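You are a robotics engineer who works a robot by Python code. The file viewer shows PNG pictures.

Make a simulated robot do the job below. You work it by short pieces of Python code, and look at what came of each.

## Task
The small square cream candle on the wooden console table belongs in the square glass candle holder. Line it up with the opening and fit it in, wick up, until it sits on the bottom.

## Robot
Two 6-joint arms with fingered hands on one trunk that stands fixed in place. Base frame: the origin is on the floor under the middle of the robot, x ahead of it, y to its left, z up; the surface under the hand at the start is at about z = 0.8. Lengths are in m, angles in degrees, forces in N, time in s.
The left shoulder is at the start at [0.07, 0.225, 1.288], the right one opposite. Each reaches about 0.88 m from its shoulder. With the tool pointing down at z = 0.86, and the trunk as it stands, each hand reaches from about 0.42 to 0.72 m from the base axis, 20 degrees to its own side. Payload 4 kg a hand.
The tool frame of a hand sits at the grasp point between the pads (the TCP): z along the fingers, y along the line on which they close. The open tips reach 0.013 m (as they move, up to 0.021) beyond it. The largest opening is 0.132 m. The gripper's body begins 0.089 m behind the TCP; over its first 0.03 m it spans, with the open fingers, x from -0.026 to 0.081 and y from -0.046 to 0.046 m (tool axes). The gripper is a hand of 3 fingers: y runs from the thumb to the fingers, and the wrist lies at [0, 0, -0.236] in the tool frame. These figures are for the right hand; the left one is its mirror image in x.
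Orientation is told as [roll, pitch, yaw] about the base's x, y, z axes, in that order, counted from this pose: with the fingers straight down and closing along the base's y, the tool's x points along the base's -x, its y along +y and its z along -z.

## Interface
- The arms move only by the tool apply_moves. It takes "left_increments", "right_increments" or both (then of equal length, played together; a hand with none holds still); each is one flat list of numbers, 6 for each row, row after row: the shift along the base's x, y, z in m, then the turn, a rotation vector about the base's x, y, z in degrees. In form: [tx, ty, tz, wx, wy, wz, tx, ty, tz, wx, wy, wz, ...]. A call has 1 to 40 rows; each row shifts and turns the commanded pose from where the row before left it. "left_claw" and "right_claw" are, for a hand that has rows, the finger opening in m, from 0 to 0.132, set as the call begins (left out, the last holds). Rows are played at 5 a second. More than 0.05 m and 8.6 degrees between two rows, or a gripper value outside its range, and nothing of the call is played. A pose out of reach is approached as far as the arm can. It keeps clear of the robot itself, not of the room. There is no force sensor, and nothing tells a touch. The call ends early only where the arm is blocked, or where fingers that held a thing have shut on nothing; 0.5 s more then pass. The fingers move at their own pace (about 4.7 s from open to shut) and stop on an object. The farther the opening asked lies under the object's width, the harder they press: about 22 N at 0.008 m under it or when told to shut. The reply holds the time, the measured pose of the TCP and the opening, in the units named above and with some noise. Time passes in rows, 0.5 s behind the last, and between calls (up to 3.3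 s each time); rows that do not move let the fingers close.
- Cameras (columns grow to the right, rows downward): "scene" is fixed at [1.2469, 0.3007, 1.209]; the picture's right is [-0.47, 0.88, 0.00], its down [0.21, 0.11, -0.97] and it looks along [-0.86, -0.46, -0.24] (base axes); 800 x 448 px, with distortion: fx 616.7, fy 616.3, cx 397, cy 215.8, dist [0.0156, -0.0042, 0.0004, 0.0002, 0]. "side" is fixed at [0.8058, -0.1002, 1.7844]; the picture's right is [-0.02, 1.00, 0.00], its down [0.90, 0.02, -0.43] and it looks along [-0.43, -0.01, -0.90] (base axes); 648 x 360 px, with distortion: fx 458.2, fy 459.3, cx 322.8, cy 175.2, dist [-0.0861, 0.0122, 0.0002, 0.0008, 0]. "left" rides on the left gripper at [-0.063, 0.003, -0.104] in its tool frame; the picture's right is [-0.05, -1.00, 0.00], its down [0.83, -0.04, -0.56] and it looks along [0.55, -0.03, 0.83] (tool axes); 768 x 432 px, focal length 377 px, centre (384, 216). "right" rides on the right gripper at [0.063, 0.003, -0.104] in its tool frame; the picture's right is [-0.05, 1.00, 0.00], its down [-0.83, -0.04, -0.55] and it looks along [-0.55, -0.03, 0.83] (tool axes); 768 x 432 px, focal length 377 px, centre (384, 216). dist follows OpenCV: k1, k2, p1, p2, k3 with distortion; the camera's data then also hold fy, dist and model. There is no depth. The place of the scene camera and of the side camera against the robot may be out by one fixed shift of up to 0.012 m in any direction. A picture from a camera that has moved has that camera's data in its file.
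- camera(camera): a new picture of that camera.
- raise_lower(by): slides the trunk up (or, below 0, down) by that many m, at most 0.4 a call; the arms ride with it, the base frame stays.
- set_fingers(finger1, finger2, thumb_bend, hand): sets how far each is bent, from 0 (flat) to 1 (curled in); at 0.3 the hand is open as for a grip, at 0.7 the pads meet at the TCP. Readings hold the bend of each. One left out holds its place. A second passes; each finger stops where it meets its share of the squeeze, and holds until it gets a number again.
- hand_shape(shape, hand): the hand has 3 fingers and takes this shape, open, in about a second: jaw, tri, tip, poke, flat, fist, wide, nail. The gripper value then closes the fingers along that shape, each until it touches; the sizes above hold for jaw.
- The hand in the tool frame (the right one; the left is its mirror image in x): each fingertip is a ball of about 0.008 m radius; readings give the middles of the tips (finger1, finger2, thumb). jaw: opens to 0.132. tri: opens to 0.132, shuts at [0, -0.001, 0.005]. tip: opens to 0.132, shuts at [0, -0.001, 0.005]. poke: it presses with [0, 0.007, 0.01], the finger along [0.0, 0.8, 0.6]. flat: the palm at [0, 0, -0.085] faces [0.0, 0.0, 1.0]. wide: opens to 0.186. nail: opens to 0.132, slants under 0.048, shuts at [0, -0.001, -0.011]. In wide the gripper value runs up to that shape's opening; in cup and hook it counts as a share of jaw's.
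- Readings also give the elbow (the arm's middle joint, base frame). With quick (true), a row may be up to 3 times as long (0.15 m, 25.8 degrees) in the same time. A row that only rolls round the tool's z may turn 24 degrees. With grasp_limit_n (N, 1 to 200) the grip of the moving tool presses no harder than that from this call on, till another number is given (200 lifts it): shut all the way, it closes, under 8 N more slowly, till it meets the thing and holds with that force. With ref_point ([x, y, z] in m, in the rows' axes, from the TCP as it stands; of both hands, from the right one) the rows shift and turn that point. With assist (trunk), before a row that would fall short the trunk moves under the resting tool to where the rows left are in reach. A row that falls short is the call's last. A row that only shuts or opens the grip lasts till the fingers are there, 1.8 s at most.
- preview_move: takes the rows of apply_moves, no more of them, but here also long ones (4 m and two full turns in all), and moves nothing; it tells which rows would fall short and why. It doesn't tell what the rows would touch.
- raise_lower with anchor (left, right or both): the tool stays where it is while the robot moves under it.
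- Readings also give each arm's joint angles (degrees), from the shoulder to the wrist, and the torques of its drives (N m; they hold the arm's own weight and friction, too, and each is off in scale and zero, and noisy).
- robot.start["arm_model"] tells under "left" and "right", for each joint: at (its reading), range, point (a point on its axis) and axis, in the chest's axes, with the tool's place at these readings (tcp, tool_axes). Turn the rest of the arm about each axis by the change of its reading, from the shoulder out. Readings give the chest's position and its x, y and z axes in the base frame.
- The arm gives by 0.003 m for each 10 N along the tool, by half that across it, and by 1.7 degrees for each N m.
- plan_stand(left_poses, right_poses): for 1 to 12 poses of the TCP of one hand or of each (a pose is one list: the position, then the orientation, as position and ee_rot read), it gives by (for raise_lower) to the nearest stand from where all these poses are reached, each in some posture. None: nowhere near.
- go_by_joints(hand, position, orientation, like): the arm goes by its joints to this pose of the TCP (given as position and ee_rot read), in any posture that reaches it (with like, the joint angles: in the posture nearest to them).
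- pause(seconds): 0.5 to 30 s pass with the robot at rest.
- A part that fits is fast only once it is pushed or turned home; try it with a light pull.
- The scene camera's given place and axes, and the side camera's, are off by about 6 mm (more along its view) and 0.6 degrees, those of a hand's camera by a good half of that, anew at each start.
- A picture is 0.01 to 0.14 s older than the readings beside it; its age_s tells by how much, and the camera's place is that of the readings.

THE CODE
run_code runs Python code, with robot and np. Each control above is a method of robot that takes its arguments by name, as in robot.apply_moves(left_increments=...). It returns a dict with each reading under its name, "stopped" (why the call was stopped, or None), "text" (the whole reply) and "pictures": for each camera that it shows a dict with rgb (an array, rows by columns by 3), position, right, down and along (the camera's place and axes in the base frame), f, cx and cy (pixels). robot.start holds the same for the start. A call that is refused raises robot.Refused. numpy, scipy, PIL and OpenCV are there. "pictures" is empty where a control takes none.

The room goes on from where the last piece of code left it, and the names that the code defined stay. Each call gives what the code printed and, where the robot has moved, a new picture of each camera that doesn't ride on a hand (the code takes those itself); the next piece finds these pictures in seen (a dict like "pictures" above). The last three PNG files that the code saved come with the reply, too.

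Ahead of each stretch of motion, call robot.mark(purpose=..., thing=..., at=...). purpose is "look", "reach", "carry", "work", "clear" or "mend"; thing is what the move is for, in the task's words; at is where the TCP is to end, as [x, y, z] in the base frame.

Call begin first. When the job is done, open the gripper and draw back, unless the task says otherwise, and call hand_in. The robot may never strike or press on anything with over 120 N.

Request:
begin()

```text
The code runs in /workdir/runs/start0.
clock: 0.0
left_position: [0.659, 0.2248, 1.0727]
left_ee_rot: [0.0, 0.1, -0.1]
left_gripper_width: 0.1318
left_shape: jaw
left_bend: [0.3, 0.3, 0.3]
left_fingertips: [[-0.012, 0.0742, 0.0048], [0.0112, 0.0745, 0.0047], [-0.0004, -0.0753, 0.0036]]
left_joint angles: [127.0, 0.0, 0.0, 67.8, 0.1, -58.1, 89.9]
left_joint torques: [18.38, -0.94, -1.11, -5.03, 0.23, 0.1, 0.14]
left_elbow: [0.3447, 0.2248, 1.4586]
right_position: [0.4271, -0.4676, 0.9825]
right_ee_rot: [-0.1, 0.2, 0.0]
right_gripper_width: 0.132
right_shape: jaw
right_bend: [0.3, 0.3, 0.3]
right_fingertips: [[0.0115, 0.0735, 0.0048], [-0.0117, 0.0738, 0.005], [-0.0004, -0.0748, 0.0044]]
right_joint angles: [168.9, 88.8, 0.0, 109.8, 86.9, 78.4, 110.3]
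right_joint torques: [7.48, -12.78, -0.19, 0.75, 0.06, 0.08, -0.03]
right_elbow: [0.1019, -0.5469, 1.2887]
trunk travel left (down, up): [-0.821, 0.019]
chest position: [0.0261, 0.0004, 1.2857]
chest axes: [[0.9998, 0.0001, -0.0192], [-0.0001, 1.0, 0.0001], [0.0192, -0.0001, 0.9998]]
at 0 s; pictures: scene, side
```

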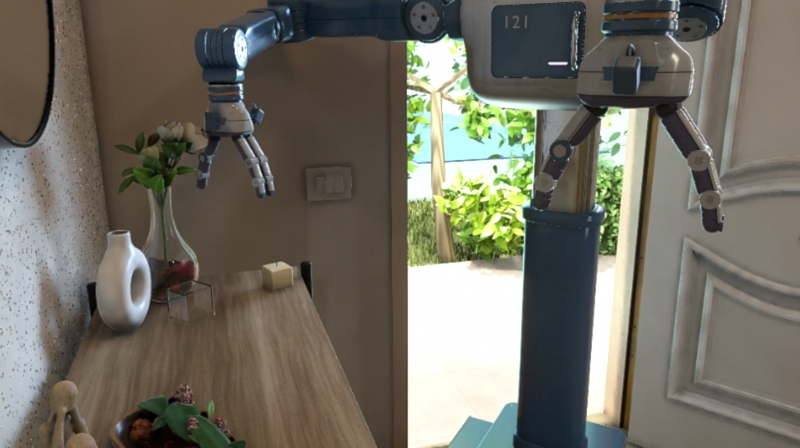

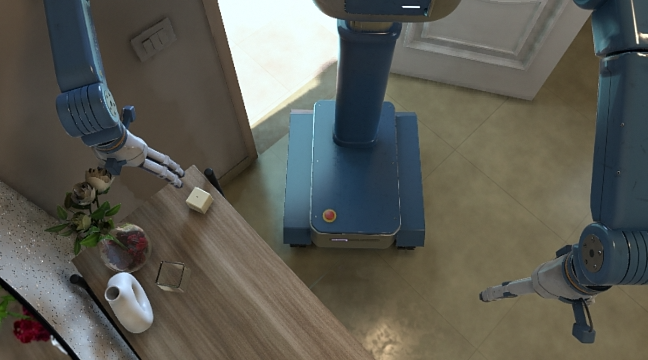

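```python
from PIL import Image
import cv2
print(robot.start.keys())
for k,v in robot.start['pictures'].items():
    print(k,{a:b for a,b in v.items() if a!='rgb'})
r=robot.camera(camera='right')
print(r['text'])
P={}
P['r0']=r['pictures']['right']
print({a:b for a,b in P['r0'].items() if a!='rgb'})
P['scene']=robot.start['pictures']['scene'];P['side']=robot.start['pictures']['side']
def crop(p,box,s,name):
    im=Image.fromarray(p['rgb']).crop(box)
    im=im.resize((im.width*s,im.height*s),Image.BICUBIC); im.save(name)
Image.fromarray(P['r0']['rgb']).save('r0.png')
crop(P['scene'],(150,240,320,340),6,'a.png')
crop(P['side'],(130,170,240,310),7,'b.png')
print(robot.start['arm_model'])
```

```text
dict_keys(['stopped', 'text', 'clock', 'left_position', 'left_ee_rot', 'left_gripper_width', 'left_shape', 'left_bend', 'left_fingertips', 'left_joint angles', 'left_joint torques', 'left_elbow', 'right_position', 'right_ee_rot', 'right_gripper_width', 'right_shape', 'right_bend', 'right_fingertips', 'right_joint angles', 'right_joint torques', 'right_elbow', 'trunk travel left (down, up)', 'chest position', 'chest axes', 'pictures', 'arm_model'])
scene {'position': array([1.2469, 0.3007, 1.209 ]), 'right': array([-0.4711,  0.8821,  0.    ]), 'down': array([ 0.2128,  0.1136, -0.9705]), 'along': array([-0.856 , -0.4571, -0.2413]), 'f': 616.7, 'cx': 397.0, 'cy': 215.8, 'fy': 616.3, 'dist': array([ 0.0156, -0.0042,  0.0004,  0.0002,  0.    ]), 'model': 'radial', 'age_s': 0.051}
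right {'position': array([ 0.3642, -0.465 ,  1.087 ]), 'right': array([ 5.230e-02,  9.987e-01, -3.000e-04]), 'down': array([ 0.8324, -0.0434,  0.5524]), 'along': array([ 0.5516, -0.0291, -0.8336]), 'f': 377.4, 'cx': 384.0, 'cy': 216.0, 'age_s': 0.016}
left {'position': array([0.7216, 0.2286, 1.1746]), 'right': array([ 0.0505, -0.9987,  0.0024]), 'down': array([-0.8289, -0.0406,  0.5578]), 'along': array([-0.5571, -0.0302, -0.8299]), 'f': 377.4, 'cx': 384.0, 'cy': 216.0, 'age_s': 0.026}
side {'position': array([ 0.8058, -0.1002,  1.7844]), 'right': array([-0.018 ,  0.9998,  0.    ]), 'down': array([ 0.9005,  0.0162, -0.4345]), 'along': array([-0.4345, -0.0078, -0.9007]), 'f': 458.2, 'cx': 322.8, 'cy': 175.2, 'fy': 459.3, 'dist': array([-0.0861,  0.0122,  0.0002,  0.0008,  0.    ]), 'model': 'radial', 'age_s': 0.076}
taken
{'position': array([ 0.3642, -0.465 ,  1.087 ]), 'right': array([ 5.230e-02,  9.987e-01, -3.000e-04]), 'down': array([ 0.8324, -0.0434,  0.5524]), 'along': array([ 0.5516, -0.0291, -0.8336]), 'f': 377.4, 'cx': 384.0, 'cy': 216.0, 'age_s': 0.016}
{'left': {'at': [126.97, 0.0, 0.0, 67.82, 0.06, -58.14, 89.92], 'range': [[-66.0, 170.0], [-23.0, 147.0], [0.0, 0.0], [2.0, 144.0], [-164.0, 164.0], [-115.0, 115.0], [-172.0, 172.0]], 'point': [[0.0453, 0.1551, 0.0013], [0.0453, 0.2251, 0.0013], [0.1215, 0.2251, 0.061], [0.3177, 0.2251, 0.1766], [0.4208, 0.2251, 0.1522], [0.6082, 0.2251, 0.0451], [0.6102, 0.225, -0.0098]], 'axis': [[0.0, -1.0, 0.0001], [-0.6166, 0.0001, 0.7873], [0.0, 0.0, 0.0], [0.0, 1.0, 0.0], [-0.8682, 0.0, 0.4962], [0.0005, -1.0, 0.0009], [-0.0367, 0.0009, 0.9993]], 'slides': [False, False, False, False, False, False, False], 'tcp': [0.6169, 0.2249, -0.1911], 'tool_axes': [[-0.9993, 0.0009, -0.0367], [0.0009, 1.0, -0.0009], [0.0367, -0.0009,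 -0.9993]]}, 'right': {'at': [168.92, 88.81, 0.0, 109.84, 86.93, 78.4, 110.27], 'range': [[-66.0, 170.0], [-23.0, 147.0], [0.0, 0.0], [2.0, 144.0], [-164.0, 164.0], [-115.0, 115.0], [-172.0, 172.0]], 'point': [[0.0453, -0.1549, 0.0013], [0.0453, -0.2249, 0.0013], [0.0456, -0.3217, 0.0033], [0.076, -0.5474, 0.0028], [0.1801, -0.5411, -0.0157], [0.3798, -0.4679, -0.0524], [0.3817, -0.468, -0.1073]], 'axis': [[0.0, -1.0, 0.0001], [0.9849, 0.0, -0.1733], [0.0, 0.0, 0.0], [0.1733, 0.0208, 0.9847], [0.9252, 0.3393, -0.17], [-0.3464, 0.938, -0.0132], [0.0342, -0.0015, -0.9994]], 'slides': [False, False, False, False, False, False, False], 'tcp': [0.3879, -0.4683, -0.2886], 'tool_axes': [[-0.9994, -0.0002, -0.0342], [-0.0002, 1.0, -0.0015], [0.0342, -0.0015, -0.9994]]}}
at 0 s; pictures: r0.png, a.png, b.png
```

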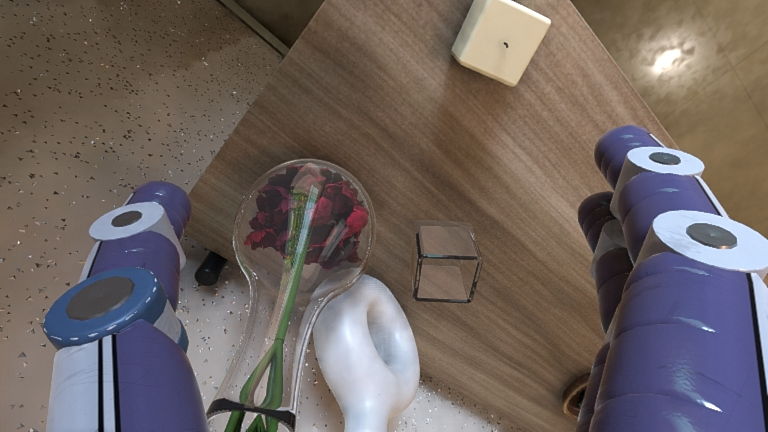

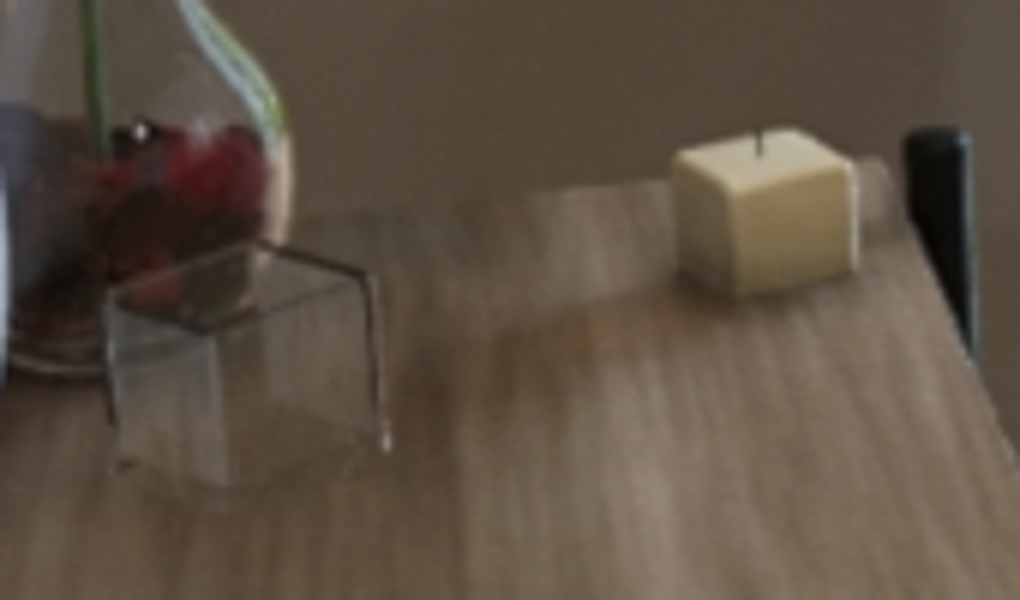

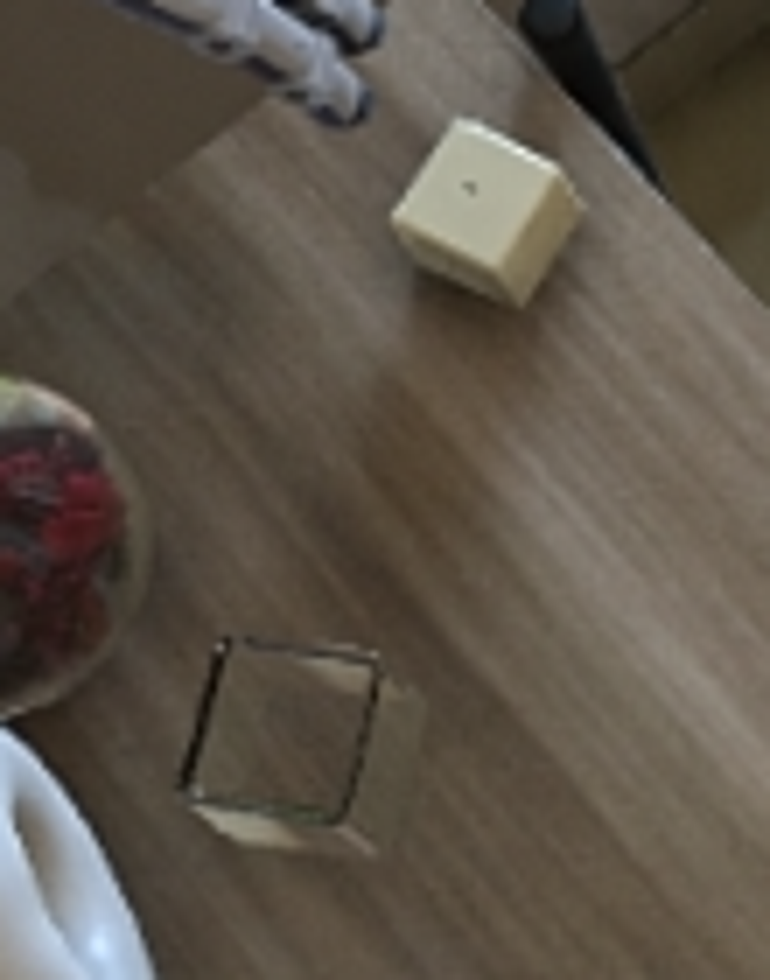

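```python
def grab(cam,n=6):
    ps=[robot.camera(camera=cam)['pictures'][cam] for i in range(n)]
    p=dict(ps[-1]); p['rgb']=np.mean([q['rgb'].astype(float) for q in ps],0).round().astype(np.uint8)
    for k in ['position','right','down','along']:
        p[k]=np.mean([q[k] for q in ps],0)
    return p
P['r0']=grab('right');P['scene']=grab('scene');P['side']=grab('side')
print(robot.camera(camera='side').keys())
crop(P['r0'],(400,210,500,320),9,'a.png')
crop(P['r0'],(440,0,560,100),9,'b.png')
crop(P['scene'],(160,270,230,330),14,'c.png')
```

```text
dict_keys(['stopped', 'text', 'taken', 'pictures'])
at 0 s; pictures: a.png, b.png, c.png
```

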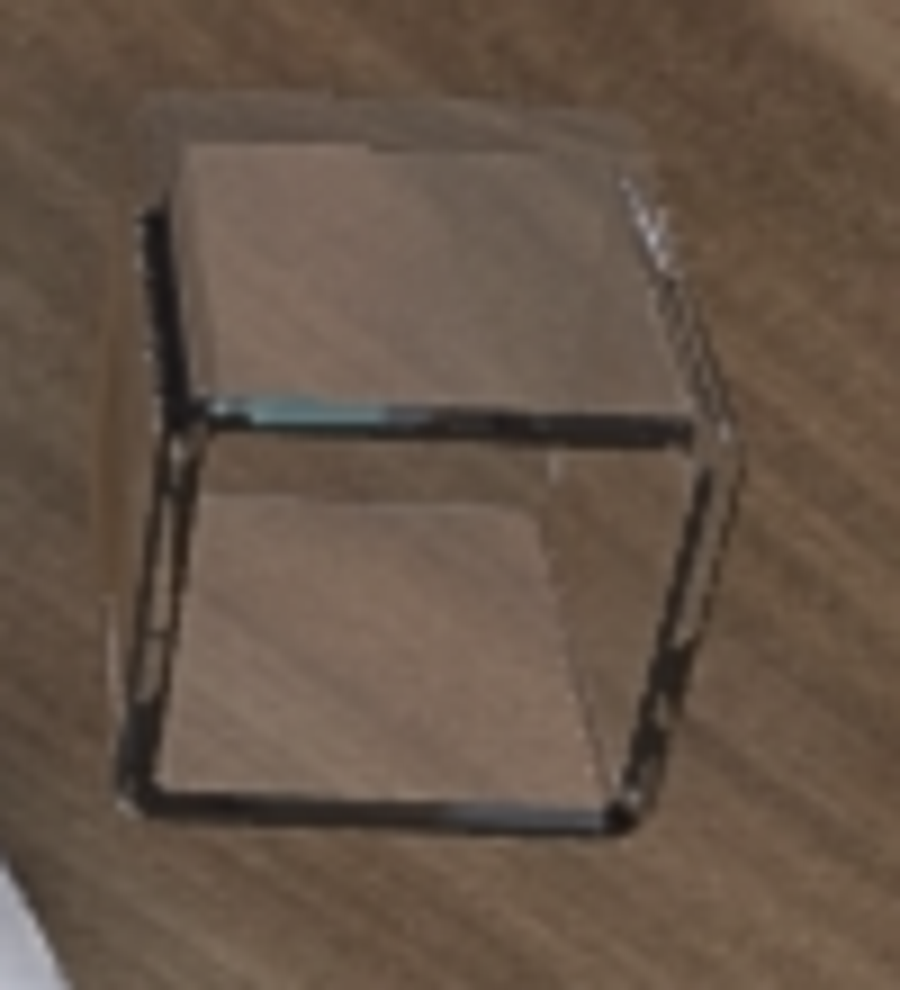

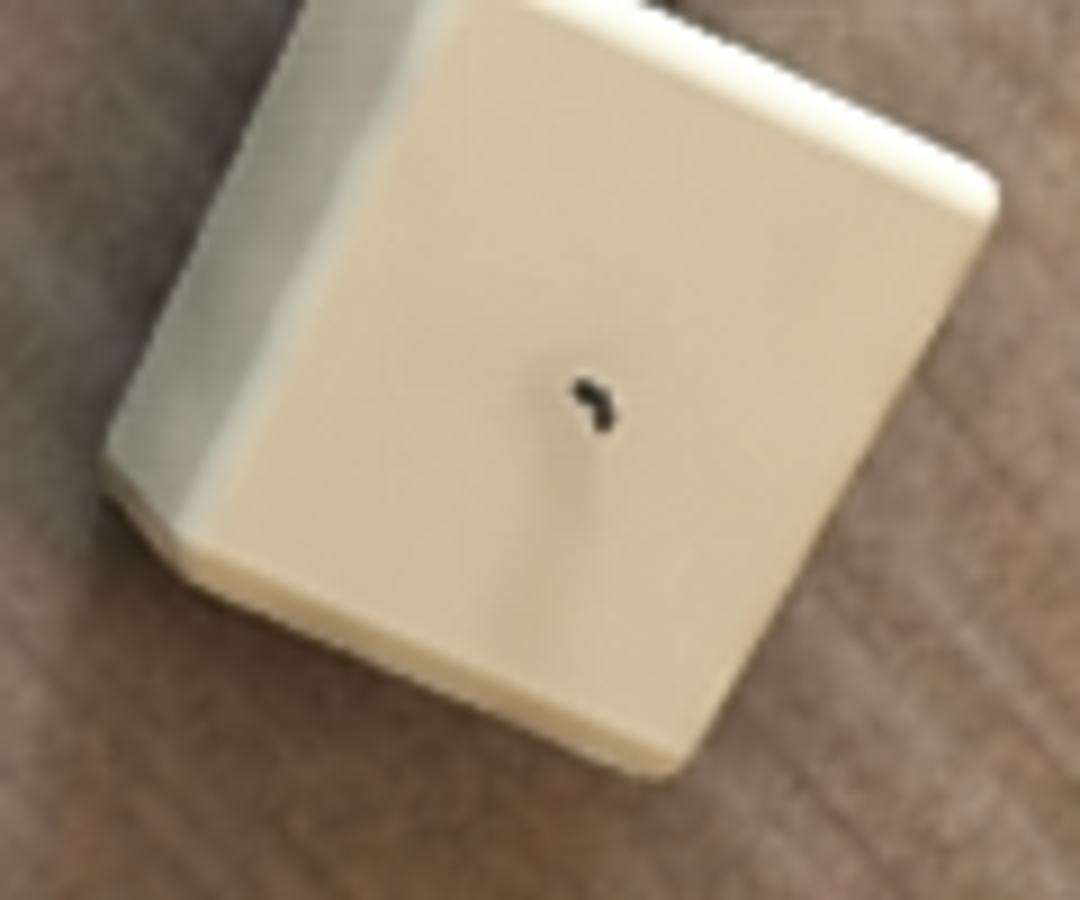

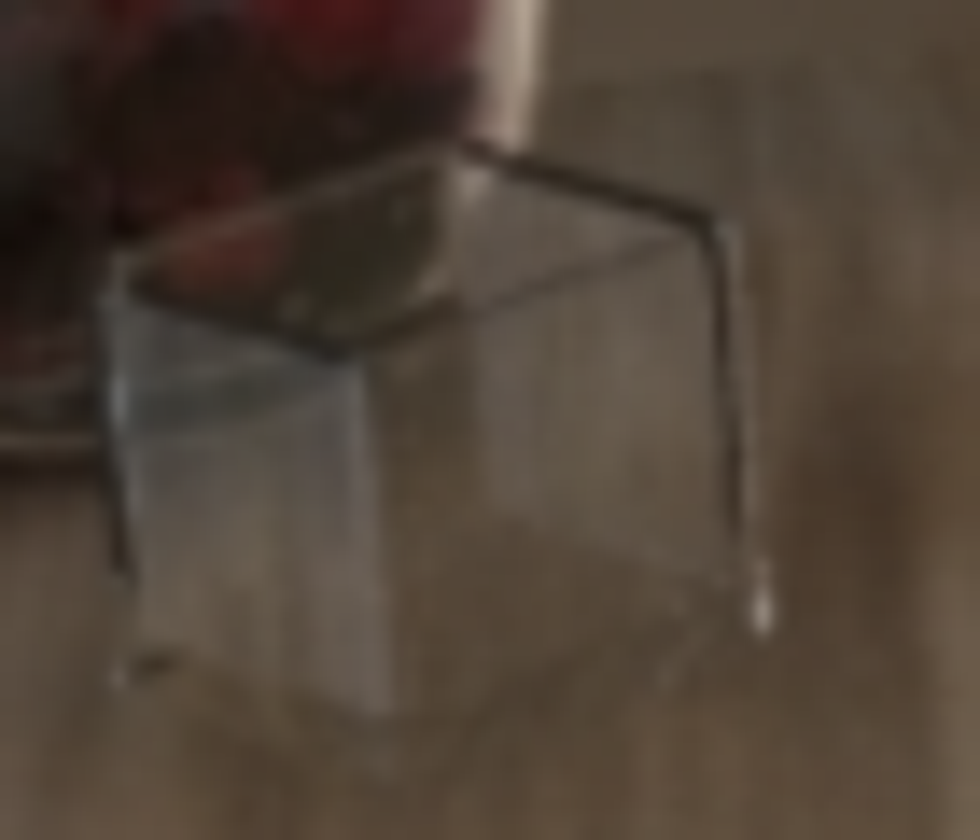

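```python
from scipy.optimize import least_squares
from scipy.spatial.transform import Rotation as Rot
def ray(p,uv):
    fy=p.get('fy',p['f'])
    K=np.array([[p['f'],0,p['cx']],[0,fy,p['cy']],[0,0,1.]])
    d=np.array(p.get('dist',np.zeros(5)),float)
    x,y=cv2.undistortPoints(np.array([[uv]],float),K,d)[0,0]
    v=x*np.array(p['right'])+y*np.array(p['down'])+np.array(p['along'])
    return np.array(p['position']),v/np.linalg.norm(v)
def proj(p,X):
    X=np.atleast_2d(X)-p['position']
    c=np.stack([X@p['right'],X@p['down'],X@p['along']],1)
    fy=p.get('fy',p['f'])
    K=np.array([[p['f'],0,p['cx']],[0,fy,p['cy']],[0,0,1.]])
    d=np.array(p.get('dist',np.zeros(5)),float)
    return cv2.projectPoints(c,np.zeros(3),np.zeros(3),K,d)[0][:,0]
def tri(obs):
    A=np.zeros((3,3));b=np.zeros(3)
    for p,uv in obs:
        o,v=ray(p,uv);M=np.eye(3)-np.outer(v,v);A+=M;b+=M@o
    X=np.linalg.solve(A,b)
    return X,[np.round(proj(p,X)[0]-uv,1) for p,uv in obs]
def onz(p,uv,z):
    o,v=ray(p,uv);return o+v*(z-o[2])/v[2]
def U(o,s,pts): return [np.array(o)+np.array(q)/s for q in pts]
hr=U((400,210),9,[(188,422),(718,440),(630,820),(138,802)])
hs=U((160,270),14,[(458,148),(722,222),(345,355),(115,275)])
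hd=U((130,170),7,[(224,640),(378,660),(343,820),(186,797)])
np.set_printoptions(precision=4,suppress=True)
for a,b,c in zip(hr,hs,hd):
    print(tri([(P['r0'],a),(P['scene'],b),(P['side'],c)]), tri([(P['r0'],a),(P['side'],c)])[0])
print('wick base',tri([(P['r0'],U((440,0),9,[(582,390)])[0]),(P['scene'],U((150,240),6,[(759,155)])[0]),(P['side'],U((130,170),7,[(473,190)])[0])]))
cr=U((440,0),9,[(1005,190),(675,785),(180,565)])
cs=U((150,240),6,[(855,162),(735,192),(672,155)])
cd=U((130,170),7,[(560,168),(495,272),(392,217)])
for a,b,c in zip(cr,cs,cd):
    print(tri([(P['r0'],a),(P['scene'],b),(P['side'],c)]))
print('bottom',tri([(P['scene'],U((150,240),6,[(738,298)])[0]),(P['side'],U((130,170),7,[(520,308)])[0])]))
print('bottom',tri([(P['scene'],U((150,240),6,[(858,267)])[0]),(P['side'],U((130,170),7,[(583,208)])[0])]))
print('bottom',tri([(P['scene'],U((150,240),6,[(680,268)])[0]),(P['r0'],U((440,0),9,[(100,460)])[0])]))
print('hbottom',tri([(P['scene'],U((160,270),14,[(765,630)])[0]),(P['r0'],U((400,210),9,[(640,110)])[0]),(P['side'],U((130,170),7,[(425,700)])[0])]))
crop(P['scene'],(250,250,310,300),16,'a.png')
crop(P['side'],(175,178,225,223),18,'b.png')
crop(P['side'],(148,252,198,300),18,'c.png')
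```

```text
(array([ 0.5605, -0.4442,  0.8573]), [array([2.3, 4.1]), array([0.7, 2.7]), array([-1.5, -1.6])]) [ 0.5622 -0.4444  0.8494]
(array([ 0.5654, -0.3972,  0.8575]), [array([2.6, 4.6]), array([1.1, 3. ]), array([-1.9, -1.6])]) [ 0.567  -0.3964  0.8492]
(array([ 0.6142, -0.4019,  0.857 ]), [array([1.7, 5. ]), array([2.6, 3.3]), array([-2.4, -1.1])]) [ 0.6151 -0.4005  0.8493]
(array([ 0.6078, -0.4485,  0.8566]), [array([2.5, 3.5]), array([0.6, 2.8]), array([-1.7, -1.6])]) [ 0.6098 -0.4487  0.8495]
wick base (array([ 0.4088, -0.3932,  0.846 ]), [array([4.6, 5.2]), array([1. , 2.2]), array([-2.2, -1.6])])
(array([ 0.3987, -0.3663,  0.8442]), [array([5.8, 5.5]), array([0.4, 2.7]), array([-2.1, -2.1])])
(array([ 0.4352, -0.3824,  0.8436]), [array([4.8, 4.5]), array([0.4, 2.5]), array([-1.9, -1.9])])
(array([ 0.4184, -0.4187,  0.845 ]), [array([4.6, 4.8]), array([1.1, 2.1]), array([-2.3, -1.5])])
bottom (array([ 0.4429, -0.3759,  0.8188]), [array([0.7, 0. ]), array([-0.4,  0.3])])
bottom (array([ 0.4079, -0.359 ,  0.82  ]), [array([0.6, 0. ]), array([-0.3,  0.2])])
bottom (array([ 0.4152, -0.4224,  0.8109]), [array([0.3, 0.1]), array([-0.6,  0.6])])
hbottom (array([ 0.5646, -0.3956,  0.8079]), [array([1.4, 2.8]), array([1.2, 4.4]), array([-1.5, -1.7])])
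at 0 s; pictures: a.png, b.png, c.png
```

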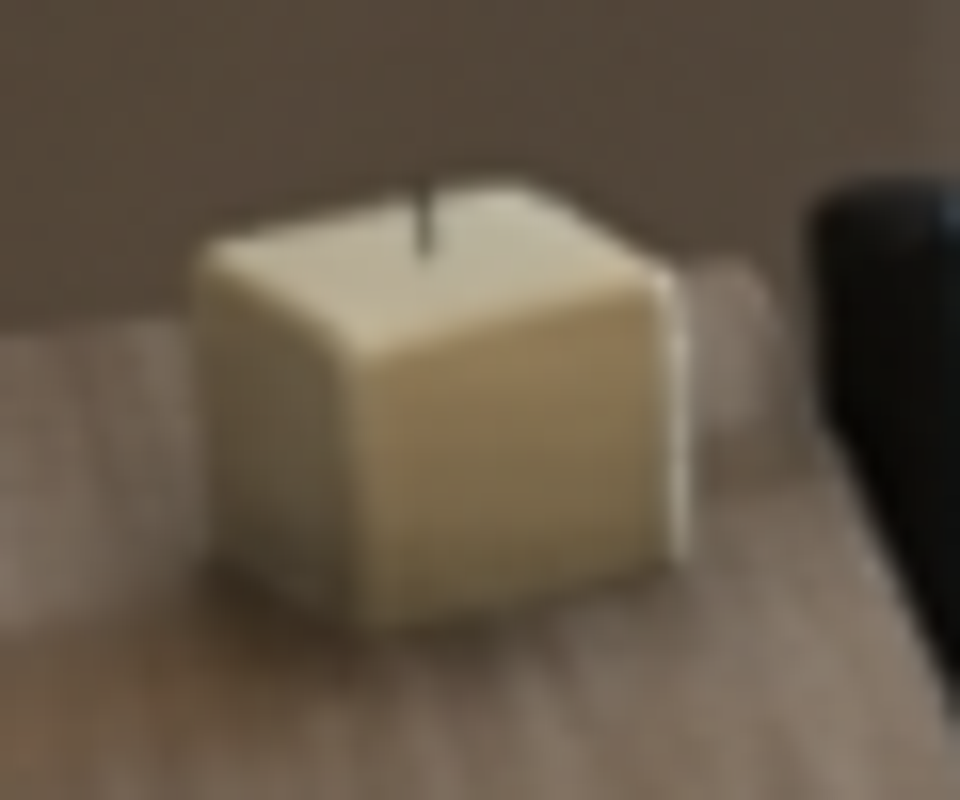

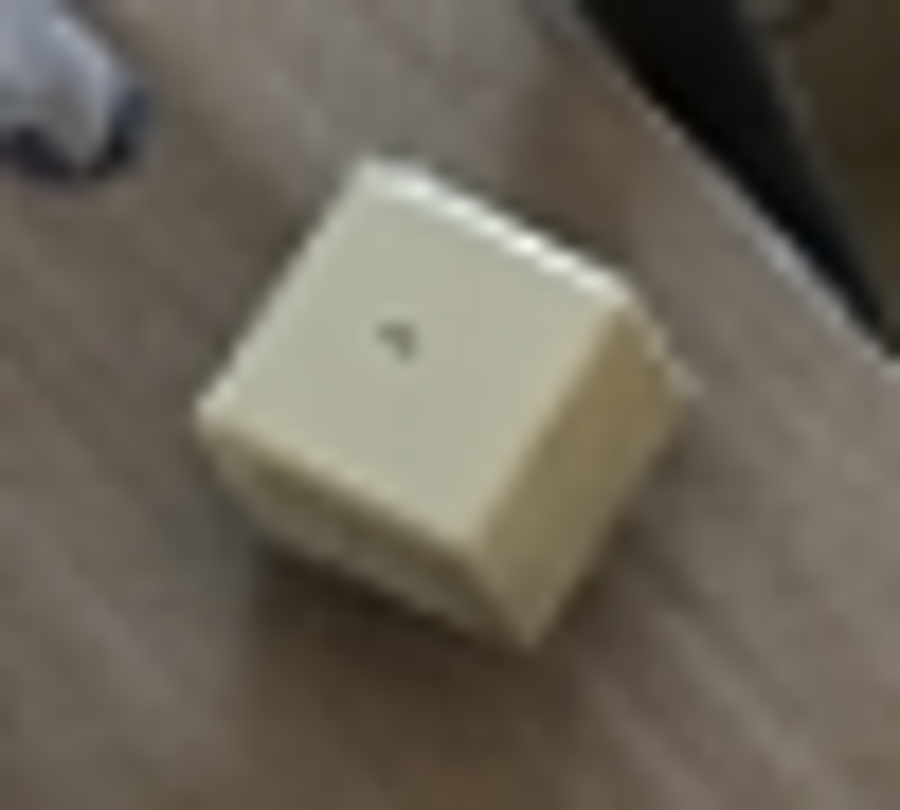

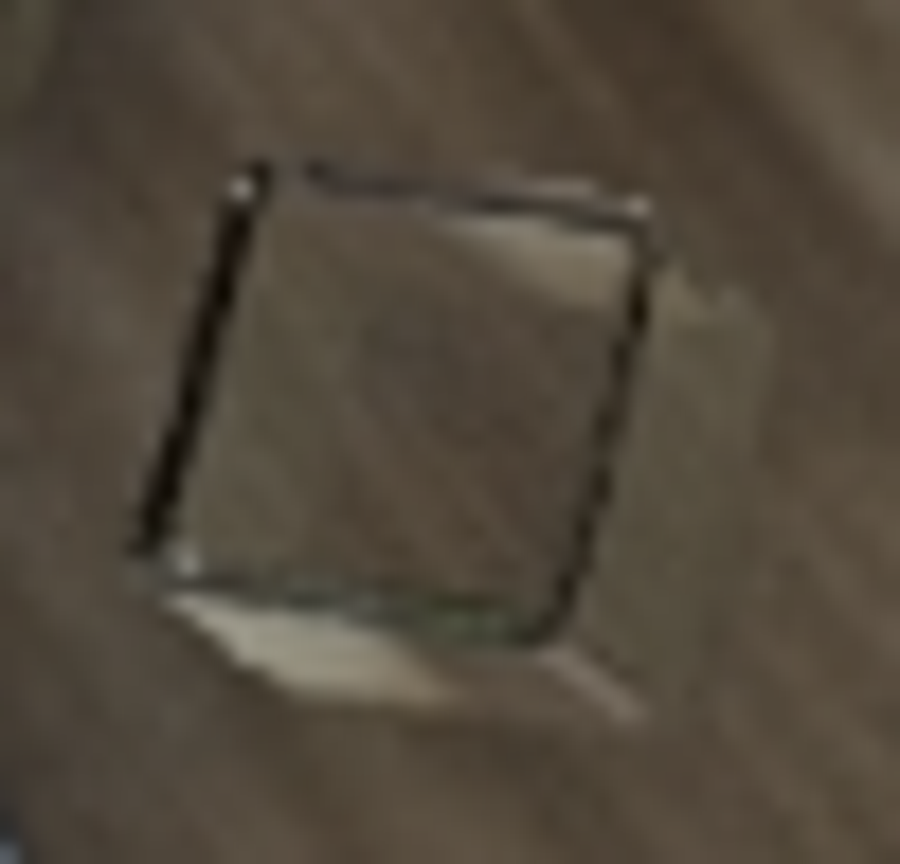

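```python
r=robot.preview_move(right_increments=[-0.018,0.075,-0.09,0,0,-24, 0,0,-0.055,0,0,0, 0,0,0.07,0,0,0, 0.18,-0.03,0,0,0,18.6, 0,0,-0.045,0,0,0, 0,0,-0.02,0,0,0, 0,0,0.1,0,0,0])
print(r['text'])
print(robot.plan_stand(right_poses=[[0.409,-0.393,0.835,0,0,-24],[0.59,-0.423,0.92,0,0,-5.4],[0.59,-0.423,0.85,0,0,-5.4]])['text'])
print('white vase top',tri([(P['scene'],(119,233)),(P['side'],(112,293))]))
print('flower',tri([(P['scene'],(190,135)),(P['side'],(99,178))]))
print('leaf',tri([(P['scene'],(192,170)),(P['side'],(120,208))]))
print('glass vase',tri([(P['scene'],(170,275)),(P['side'],(125,247)),(P['r0'],(305,228))]))
crop(P['scene'],(90,20,330,340),3,'a.png')
crop(P['side'],(30,80,230,340),4,'b.png')
```

```text
right hand would fall short: row 4, 5, 6, 7 (row 4: joint 4 at its end (1 is at the shoulder); short by 0.017 m and 2.0 degrees; another posture of the arm reaches the last pose; with assist the robot looks for a place from which the rows are in reach)
right fingertips at the last pose, as now bent (base frame): [[0.58, -0.349, 0.939], [0.604, -0.352, 0.94], [0.578, -0.499, 0.941]]
by: -0.1
white vase top (array([ 0.6533, -0.4876,  0.9598]), [array([1.2, 0.1]), array([-0.7,  0.6])])
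flower (array([ 0.487 , -0.4942,  1.0898]), [array([3.7, 0.1]), array([-2.8,  2.1])])
leaf (array([ 0.5179, -0.4687,  1.0368]), [array([1.5, 0.1]), array([-1. ,  0.8])])
glass vase (array([ 0.5309, -0.5331,  0.8468]), [array([-0.5,  0.5]), array([-0.9, -0.6]), array([ 3.1, -0.4])])
at 0 s; pictures: scene, side, a.png, b.png
```

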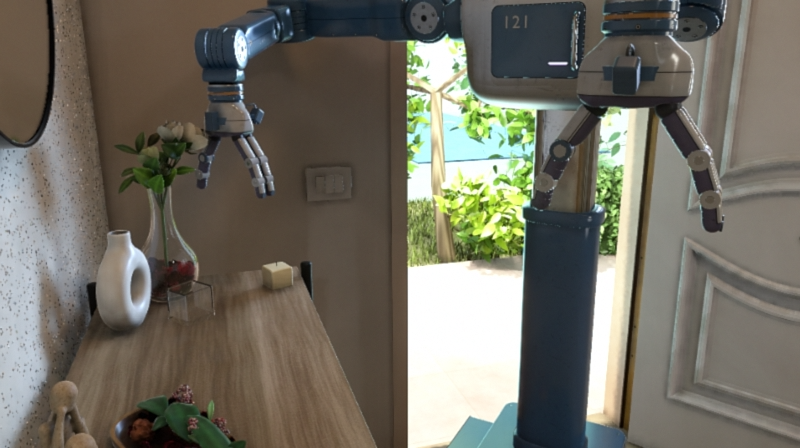

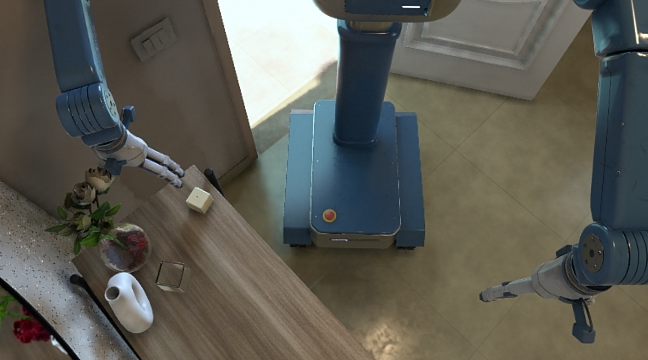

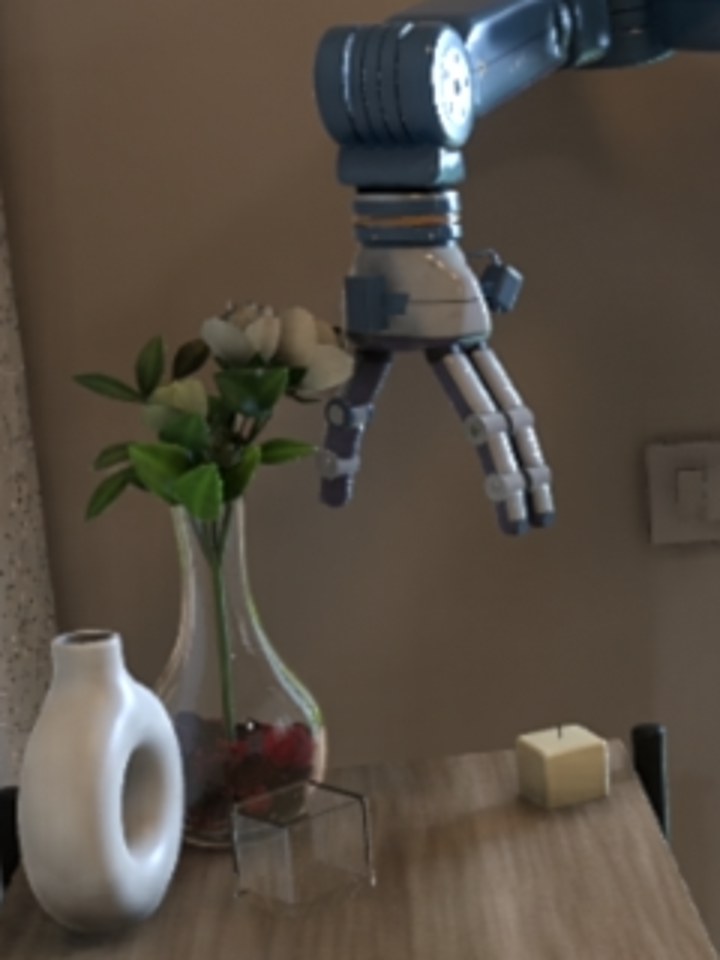

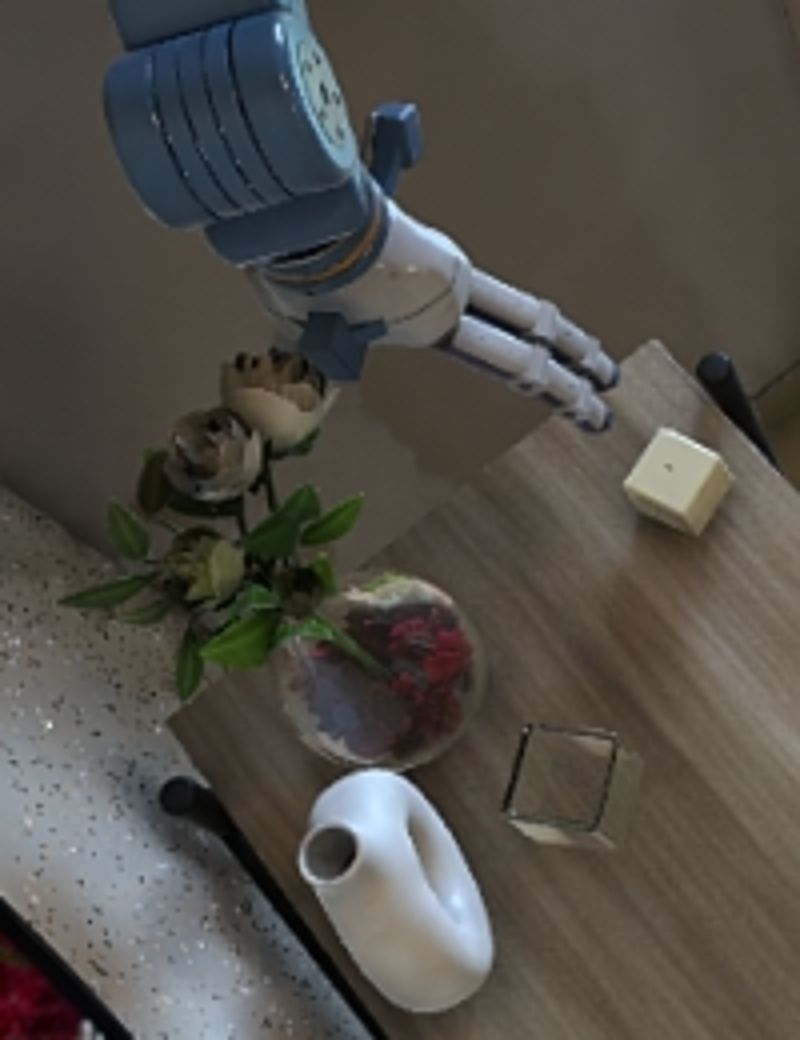

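```python
M=robot.start['arm_model']['right']
cp=np.array(robot.start['chest position']);cA=np.array(robot.start['chest axes'])
def fk(q,cp=cp,cA=cA):
    R=np.eye(3);t=np.zeros(3);pts=[]
    for i in range(7):
        p=np.array(M['point'][i]);a=np.array(M['axis'][i])
        pts.append(R@p+t)
        if np.linalg.norm(a)<.5: continue
        Ri=Rot.from_rotvec(a/np.linalg.norm(a)*np.radians(q[i]-M['at'][i])).as_matrix()
        t=R@(p-Ri@p)+t;R=R@Ri
    tcp=R@np.array(M['tcp'])+t
    T=R@np.array(M['tool_axes']).T
    return cp+cA.T@tcp, cA.T@T, cp+np.array(pts)@cA
print(fk(M['at']))
R0=np.diag([-1.,1,-1])
def Rtool(rpy): return Rot.from_euler('xyz',rpy,degrees=True).as_matrix()@R0
def ik(pos,rpy,q0,dz=0):
    idx=[0,1,3,4,5,6]
    def f(x):
        q=np.zeros(7);q[idx]=x
        p,T,_=fk(q,cp+[0,0,dz])
        return np.r_[(p-pos)*10,Rot.from_matrix(T@Rtool(rpy).T).as_rotvec()]
    s=least_squares(f,np.array(q0,float)[idx]);q=np.zeros(7);q[idx]=s.x
    return q.round(1),round(s.cost,6),fk(q,cp+[0,0,dz])[2][3]
for dz in [0,-0.1]:
  for pos,yaw in [([0.409,-0.393,0.98],-24),([0.409,-0.393,0.89],-24),([0.409,-0.393,0.835],-24),([0.588,-0.423,0.91],-5.4),([0.588,-0.423,0.86],-5.4)]:
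    for q0 in ([140,40,0,90,40,-40,100],[140,40,0,90,120,60,100],[150,130,0,90,60,90,110]):
        print(dz,pos,ik(np.array(pos),[0,0,yaw],q0,dz))
```

```text
(array([ 0.4084, -0.4678,  0.9897]), array([[-0.9999, -0.0003,  0.015 ],
       [-0.0003,  1.    , -0.0014],
       [-0.015 , -0.0014, -0.9999]]), array([[ 0.0714, -0.1545,  1.2861],
       [ 0.0714, -0.2245,  1.2861],
       [ 0.0718, -0.3213,  1.2881],
       [ 0.1022, -0.547 ,  1.287 ],
       [ 0.2059, -0.5407,  1.2665],
       [ 0.4049, -0.4675,  1.226 ],
       [ 0.4057, -0.4676,  1.171 ]]))
0 [0.409, -0.393, 0.98] (array([149.1,  56.1,   0. , 117.4, 104.8,  47.5, 145.2]), np.float64(0.0), array([ 0.1895, -0.4922,  1.4252]))
0 [0.409, -0.393, 0.98] (array([149.1,  56.1,   0. , 117.4, 104.8,  47.5, 145.2]), np.float64(0.0), array([ 0.1895, -0.4922,  1.4252]))
0 [0.409, -0.393, 0.98] (array([187.5, 123.9,   0. , 117.4,  62.4, 111.7, 138.3]), np.float64(0.0), array([ 0.1247, -0.4923,  1.1117]))
0 [0.409, -0.393, 0.89] (array([128.9,  46.1,   0. , 111.5, 104.9,  27.9, 148.4]), np.float64(0.0), array([ 0.2646, -0.4567,  1.4033]))
0 [0.409, -0.393, 0.89] (array([128.9,  46.1,   0. , 111.5, 104.9,  27.9, 148.4]), np.float64(0.0), array([ 0.2646, -0.4567,  1.4033]))
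0 [0.409, -0.393, 0.89] (array([180.4, 134. ,   0. , 111.5,  48.2, 105.2, 129.9]), np.float64(0.0), array([ 0.1032, -0.4568,  1.0625]))
0 [0.409, -0.393, 0.835] (array([116.7,  39.4,   0. , 105.7, 107.8,  17.5, 149.1]), np.float64(0.0), array([ 0.3075, -0.4293,  1.3714]))
0 [0.409, -0.393, 0.835] (array([116.7,  39.4,   0. , 105.7, 107.8,  17.5, 149.1]), np.float64(0.0), array([ 0.3075, -0.4293,  1.3714]))
0 [0.409, -0.393, 0.835] (array([178.3, 140.6,   0. , 105.7,  40.2, 100.5, 124.1]), np.float64(0.0), array([ 0.0942, -0.4294,  1.0362]))
0 [0.588, -0.423, 0.91] (array([109.8,  24.3,   0. ,  65.5, 168.3,  43.3,  80.9]), np.float64(0.0), array([ 0.3582, -0.3573,  1.3574]))
0 [0.588, -0.423, 0.91] (array([109.8,  24.3,   0. ,  65.5, 168.3,  43.3,  80.9]), np.float64(0.0), array([ 0.3582, -0.3573,  1.3574]))
0 [0.588, -0.423, 0.91] (array([219.9, 155.7,   0. ,  65.5,  19.3, 107.1,  85.1]), np.float64(0.0), array([ 0.2831, -0.3575,  1.08  ]))
0 [0.588, -0.423, 0.86] (array([101.5,  23. ,   0. ,  59.7,  -6.8, -41.1, 258. ]), np.float64(0.0), array([ 0.3685, -0.3503,  1.3158]))
0 [0.588, -0.423, 0.86] (array([101.5,  23. ,   0. ,  59.7, 173.2,  41.1,  78. ]), np.float64(0.0), array([ 0.3685, -0.3502,  1.3159]))
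0 [0.588, -0.423, 0.86] (array([218.2, 157. ,   0. ,  59.7,  18.1,  99.7,  83.9]), np.float64(0.0), array([ 0.2785, -0.3504,  1.0712]))
-0.1 [0.409, -0.393, 0.98] (array([167.5,  58.7,   0. , 118.5, -67.7, -64.4, 320.9]), np.float64(0.0), array([ 0.1369, -0.5002,  1.3431]))
-0.1 [0.409, -0.393, 0.98] (array([167.6,  58.7,   0. , 118.6, 112.3,  64.4, 141. ]), np.float64(0.0), array([ 0.1368, -0.5002,  1.3431]))
-0.1 [0.409, -0.393, 0.98] (array([167.6,  58.7,   0. , 118.6, 112.3,  64.4, 141. ]), np.float64(0.0), array([ 0.1368, -0.5002,  1.3431]))
-0.1 [0.409, -0.393, 0.89] (array([151.3,  56.9,   0. , 117.8, 105.2,  49.6, 144.9]), np.float64(0.0), array([ 0.1823, -0.4948,  1.3261]))
-0.1 [0.409, -0.393, 0.89] (array([151.3,  56.9,   0. , 117.8, 105.2,  49.6, 144.9]), np.float64(0.0), array([ 0.1823, -0.4948,  1.3261]))
-0.1 [0.409, -0.393, 0.89] (array([188.6, 123.1,   0. , 117.8,  63.8, 112.6, 139. ]), np.float64(0.0), array([ 0.1275, -0.4948,  1.0166]))
-0.1 [0.409, -0.393, 0.835] (array([139.1,  51.5,   0. , 115. , 104.2,  37.6, 146.9]), np.float64(0.0), array([ 0.2257, -0.4767,  1.3184]))
-0.1 [0.409, -0.393, 0.835] (array([139.1,  51.5,   0. , 115. , 104.2,  37.6, 146.9]), np.float64(0.0), array([ 0.2257, -0.4767,  1.3184]))
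-0.1 [0.409, -0.393, 0.835] (array([139.1,  51.5,   0. , 115. , 104.2,  37.6, 146.9]), np.float64(0.0), array([ 0.2257, -0.4767,  1.3184]))
-0.1 [0.588, -0.423, 0.91] (array([123.9,  26. ,   0. ,  71.4, 161.7,  51.2,  85. ]), np.float64(0.0), array([ 0.3288, -0.3659,  1.323 ]))
-0.1 [0.588, -0.423, 0.91] (array([123.9,  26. ,   0. ,  71.4, 161.7,  51.2,  85. ]), np.float64(0.0), array([ 0.3288, -0.3659,  1.323 ]))
-0.1 [0.588, -0.423, 0.91] (array([227.3, 154. ,   0. ,  71.4,  20.1, 120.1,  86.1]), np.float64(0.0), array([ 0.3047, -0.3661,  1.0115]))
-0.1 [0.588, -0.423, 0.86] (array([117.2,  25.4,   0. ,  69.3, 164.4,  46.7,  83.4]), np.float64(0.0), array([ 0.3443, -0.3627,  1.2929]))
-0.1 [0.588, -0.423, 0.86] (array([117.2,  25.4,   0. ,  69.3, 164.4,  46.7,  83.4]), np.float64(0.0), array([ 0.3443, -0.3627,  1.2929]))
-0.1 [0.588, -0.423, 0.86] (array([223. , 154.6,   0. ,  69.3,  20. , 113.9,  85.9]), np.float64(0.0), array([ 0.2922, -0.3629,  0.9936]))
at 0 s; pictures: none, as the robot has not moved
```

```python
off=np.array(robot.start['right_position'])-fk(M['at'])[0]
for dz in [0,-0.1,-0.115,-0.14]:
  for pos,yaw in [([0.409,-0.393,0.90],-24),([0.592,-0.42,0.95],-5.4),([0.592,-0.42,0.90],-5.4),([0.592,-0.42,0.85],-5.4)]:
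        print(dz,pos,ik(np.array(pos)-off,[0,-0.7,yaw],[130,30,0,80,150,50,100],dz))
print(tri([(P['scene'],(90+513/3,20+520/3)),(P['side'],(30+597/4,80+418/4))]))
print(tri([(P['scene'],(90+542/3,20+515/3)),(P['side'],(30+604/4,80+375/4))]))
p0=np.array(robot.start['right_position']);T0=Rtool(robot.start['right_ee_rot'])
tips=p0+np.array(robot.start['right_fingertips'])@T0.T
print(tips); print(proj(P['r0'],tips))
```

```text
0 [0.409, -0.393, 0.9] (array([135.9,  54.9,   0. , 117.1,  93.9,  35.8, 154. ]), np.float64(0.0), array([ 0.2222, -0.4883,  1.3984]))
0 [0.592, -0.42, 0.95] (array([119.9,  26.8,   0. ,  75.1, 161.1,  42.9,  85.7]), np.float64(0.0), array([ 0.3359, -0.37  ,  1.4036]))
0 [0.592, -0.42, 0.9] (array([112.3,  25.6,   0. ,  71.4, 165.3,  39.1,  82.9]), np.float64(0.0), array([ 0.3519, -0.3639,  1.3688]))
0 [0.592, -0.42, 0.85] (array([104. ,  24.1,   0. ,  66. , 170.8,  36.5,  79.3]), np.float64(0.0), array([ 0.3645, -0.356 ,  1.3283]))
-0.1 [0.409, -0.393, 0.9] (array([161.9,  70.9,   0. , 122.5,  95.3,  64.2, 148.5]), np.float64(0.0), array([ 0.1328, -0.5294,  1.2769]))
-0.1 [0.592, -0.42, 0.95] (array([132.8,  27.8,   0. ,  77.7, 157. ,  53.2,  88.3]), np.float64(0.0), array([ 0.3012, -0.3747,  1.3581]))
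-0.1 [0.592, -0.42, 0.9] (array([126.8,  27.6,   0. ,  77.2, 158.3,  47.7,  87.5]), np.float64(0.0), array([ 0.3184, -0.3737,  1.3333]))
-0.1 [0.592, -0.42, 0.85] (array([119.9,  26.8,   0. ,  75.1, 161.1,  42.9,  85.7]), np.float64(0.0), array([ 0.3359, -0.37  ,  1.3036]))
-0.115 [0.409, -0.393, 0.9] (array([165.4,  72.5,   0. , 122.8,  96.1,  67.9, 148. ]), np.float64(0.0), array([ 0.125 , -0.5321,  1.2576]))
-0.115 [0.592, -0.42, 0.95] (array([134.5,  27.7,   0. ,  77.6, 156.8,  55. ,  88.4]), np.float64(0.0), array([ 0.2963, -0.3745,  1.3497]))
-0.115 [0.592, -0.42, 0.9] (array([128.7,  27.7,   0. ,  77.5, 157.8,  49.3,  87.8]), np.float64(0.0), array([ 0.3132, -0.3743,  1.3262]))
-0.115 [0.592, -0.42, 0.85] (array([122. ,  27.1,   0. ,  75.9, 160.1,  44.3,  86.3]), np.float64(0.0), array([ 0.3308, -0.3714,  1.2981]))
-0.14 [0.409, -0.393, 0.9] (array([170.6,  73.7,   0. , 123. ,  98. ,  72.9, 147.3]), np.float64(0.0), array([ 0.1159, -0.534 ,  1.2307]))
-0.14 [0.592, -0.42, 0.95] (array([137. ,  27.5,   0. ,  77.1, 156.7,  58. ,  88.4]), np.float64(0.0), array([ 0.2885, -0.3735,  1.3349]))
-0.14 [0.592, -0.42, 0.9] (array([131.7,  27.8,   0. ,  77.7, 157.1,  52.1,  88.2]), np.float64(0.0), array([ 0.3045, -0.3748,  1.3135]))
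-0.14 [0.592, -0.42, 0.85] (array([125.5,  27.5,   0. ,  76.9, 158.7,  46.7,  87.2]), np.float64(0.0), array([ 0.322 , -0.3732,  1.2877]))
(array([ 0.4506, -0.3833,  0.9937]), [array([ 1.4, -0. ]), array([-1. ,  0.7])])
(array([ 0.4265, -0.3834,  0.9921]), [array([ 0.9, -0. ]), array([-0.6,  0.5])])
[[ 0.4156 -0.3941  0.9776]
 [ 0.4388 -0.3938  0.9773]
 [ 0.4275 -0.5424  0.9782]]
[[620.2072 149.3925]
 [601.0089 211.404 ]
 [165.6337 204.052 ]]
at 0 s; pictures: none, as the robot has not moved
```

```python
cw=onz(P['r0'],U((440,0),9,[(582,390)])[0],0.836);print(cw)
cc=[onz(P['r0'],a,0.835) for a in cr];print(cc)
d=cc[1]-cc[0];print(np.degrees(np.arctan2(d[1],d[0])));d=cc[1]-cc[2];print(np.degrees(np.arctan2(d[1],d[0]))-90)
cmd=np.array(robot.start['right_position'],float);cyaw=0.
def ease(n):
    t=np.linspace(0,1,n+1);return (1-np.cos(np.pi*t))/2
def show(r):
    for k in ['stopped','clock','right_position','right_ee_rot','right_gripper_width','right_bend','right_fingertips','right_joint angles','right_joint torques','right_elbow','chest position']: print(k,r.get(k))
def rows_to(pos,yaw,n):
    s=np.diff(ease(n));d=np.r_[np.array(pos)-cmd,0,0,yaw-cyaw]
    return np.outer(s,d)
def play(rows,**kw):
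    global cmd,cyaw
    rows=np.array(rows,float).reshape(-1,6)
    r=robot.apply_moves(right_increments=[float(x) for x in rows.ravel()],**kw)
    cmd=cmd+rows[:,:3].sum(0);cyaw+=rows[:,5].sum()
    show(r);print('cmd',cmd,cyaw);return r
tgt=[cw[0],cw[1],cmd[2]]
rows=rows_to(tgt,-24,8)
pv=robot.preview_move(right_increments=rows.ravel().tolist())['text'];print(pv)
if 'fall short' not in pv:
    robot.mark(purpose='reach',thing='small square cream candle',at=[float(cw[0]),float(cw[1]),0.84])
    r=play(rows,right_claw=0.07)
    P['r1']=grab('right');Image.fromarray(P['r1']['rgb']).save('r1.png');R1=r
```

```text
[ 0.4075 -0.3934  0.836 ]
[array([ 0.3969, -0.3666,  0.835 ]), array([ 0.4346, -0.3831,  0.835 ]), array([ 0.4176, -0.4198,  0.835 ])]
-23.557827621131974
-24.862532032399244
every row is in reach
right fingertips at the last pose, as now bent (base frame): [[0.423, -0.323, 0.979], [0.445, -0.332, 0.98], [0.373, -0.464, 0.981]]
stopped None
clock 2.8
right_position [0.4042, -0.3952, 0.9848]
right_ee_rot [-0.8, -0.2, -23.8]
right_gripper_width 0.0695
right_bend [0.49, 0.49, 0.49]
right_fingertips [[0.0121, 0.0422, 0.0047], [-0.0119, 0.0422, 0.0053], [0.0003, -0.0434, 0.0039]]
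right_joint angles [159.3, 71.5, 0.0, 123.0, 92.1, 62.5, 150.2]
right_joint torques [8.05, -10.53, -0.12, -0.24, 0.02, -0.06, -0.04]
right_elbow [0.1379, -0.5326, 1.3734]
chest position [0.024, -0.0006, 1.2869]
cmd [ 0.4075 -0.3934  0.9825] -24.0
at 3 s; pictures: scene, side, r1.png
```

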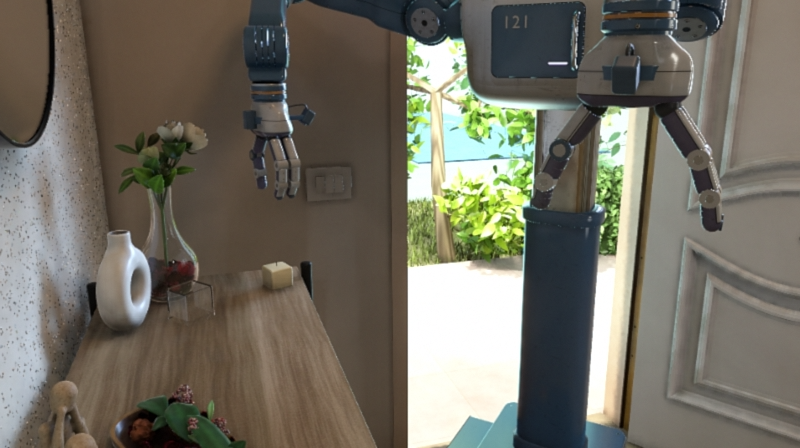

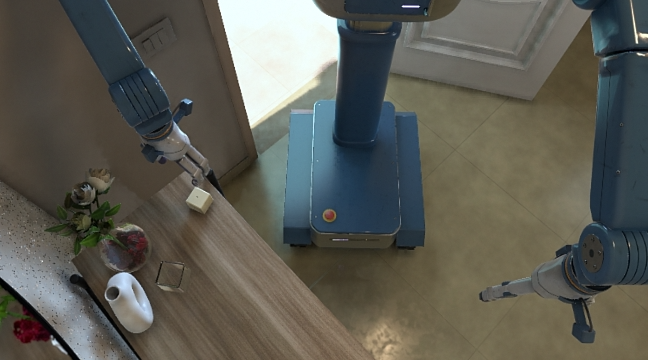

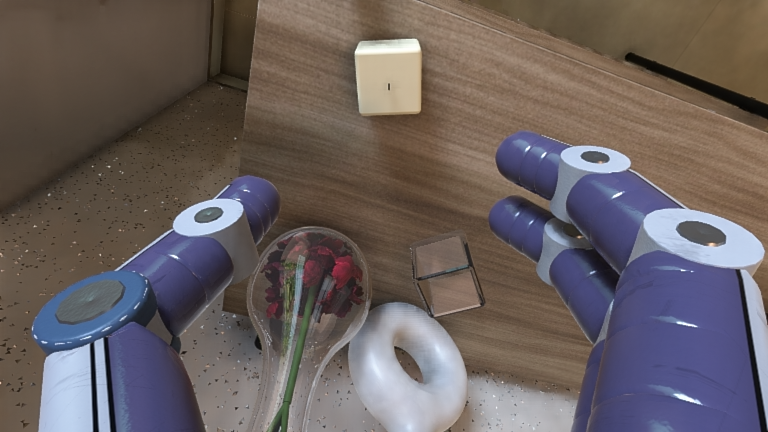

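```python
print({a:b for a,b in P['r1'].items() if a!='rgb'})
P['r1b']=grab('right');print({a:b for a,b in P['r1b'].items() if a!='rgb'})
P['scene1']=grab('scene');P['side1']=grab('side')
r=robot.raise_lower(by=-0.1);show(r);cmd[2]-=0.1;R2=r
P['r2']=grab('right');Image.fromarray(P['r2']['rgb']).save('r2.png')
print({a:b for a,b in P['r2'].items() if a!='rgb'})
crop(P['r1b'],(345,28,435,125),10,'a.png')
crop(P['r1b'],(400,225,495,325),10,'b.png')
```

```text
{'position': array([ 0.3499, -0.365 ,  1.09  ]), 'right': array([ 0.453 ,  0.8914, -0.0154]), 'down': array([ 0.7433, -0.3681,  0.5586]), 'along': array([ 0.4923, -0.2645, -0.8293]), 'f': 377.4, 'cx': 384.0, 'cy': 216.0, 'age_s': 0.043}
{'position': array([ 0.3499, -0.365 ,  1.09  ]), 'right': array([ 0.453 ,  0.8914, -0.0154]), 'down': array([ 0.7433, -0.3681,  0.5586]), 'along': array([ 0.4923, -0.2645, -0.8293]), 'f': 377.4, 'cx': 384.0, 'cy': 216.0, 'age_s': 0.043}
stopped None
clock 4.5
right_position [0.4044, -0.3946, 0.8869]
right_ee_rot [-0.9, -0.3, -24.0]
right_gripper_width 0.0695
right_bend [0.49, 0.49, 0.49]
right_fingertips [[0.0121, 0.0422, 0.0047], [-0.0119, 0.0422, 0.0053], [0.0003, -0.0434, 0.0039]]
right_joint angles [158.8, 70.4, 0.0, 122.6, 93.1, 61.6, 149.9]
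right_joint torques [7.74, -9.96, -0.01, -0.66, -0.07, 0.01, 0.01]
right_elbow [0.1375, -0.5328, 1.2767]
chest position [0.0219, -0.0003, 1.1868]
{'position': array([ 0.3494, -0.3644,  0.9892]), 'right': array([ 0.4521,  0.8918, -0.0142]), 'down': array([ 0.7431, -0.3677,  0.5591]), 'along': array([ 0.4935, -0.2633, -0.829 ]), 'f': 377.4, 'cx': 384.0, 'cy': 216.0, 'age_s': 0.018}
at 5 s; pictures: scene, side, r2.png, a.png, b.png
```

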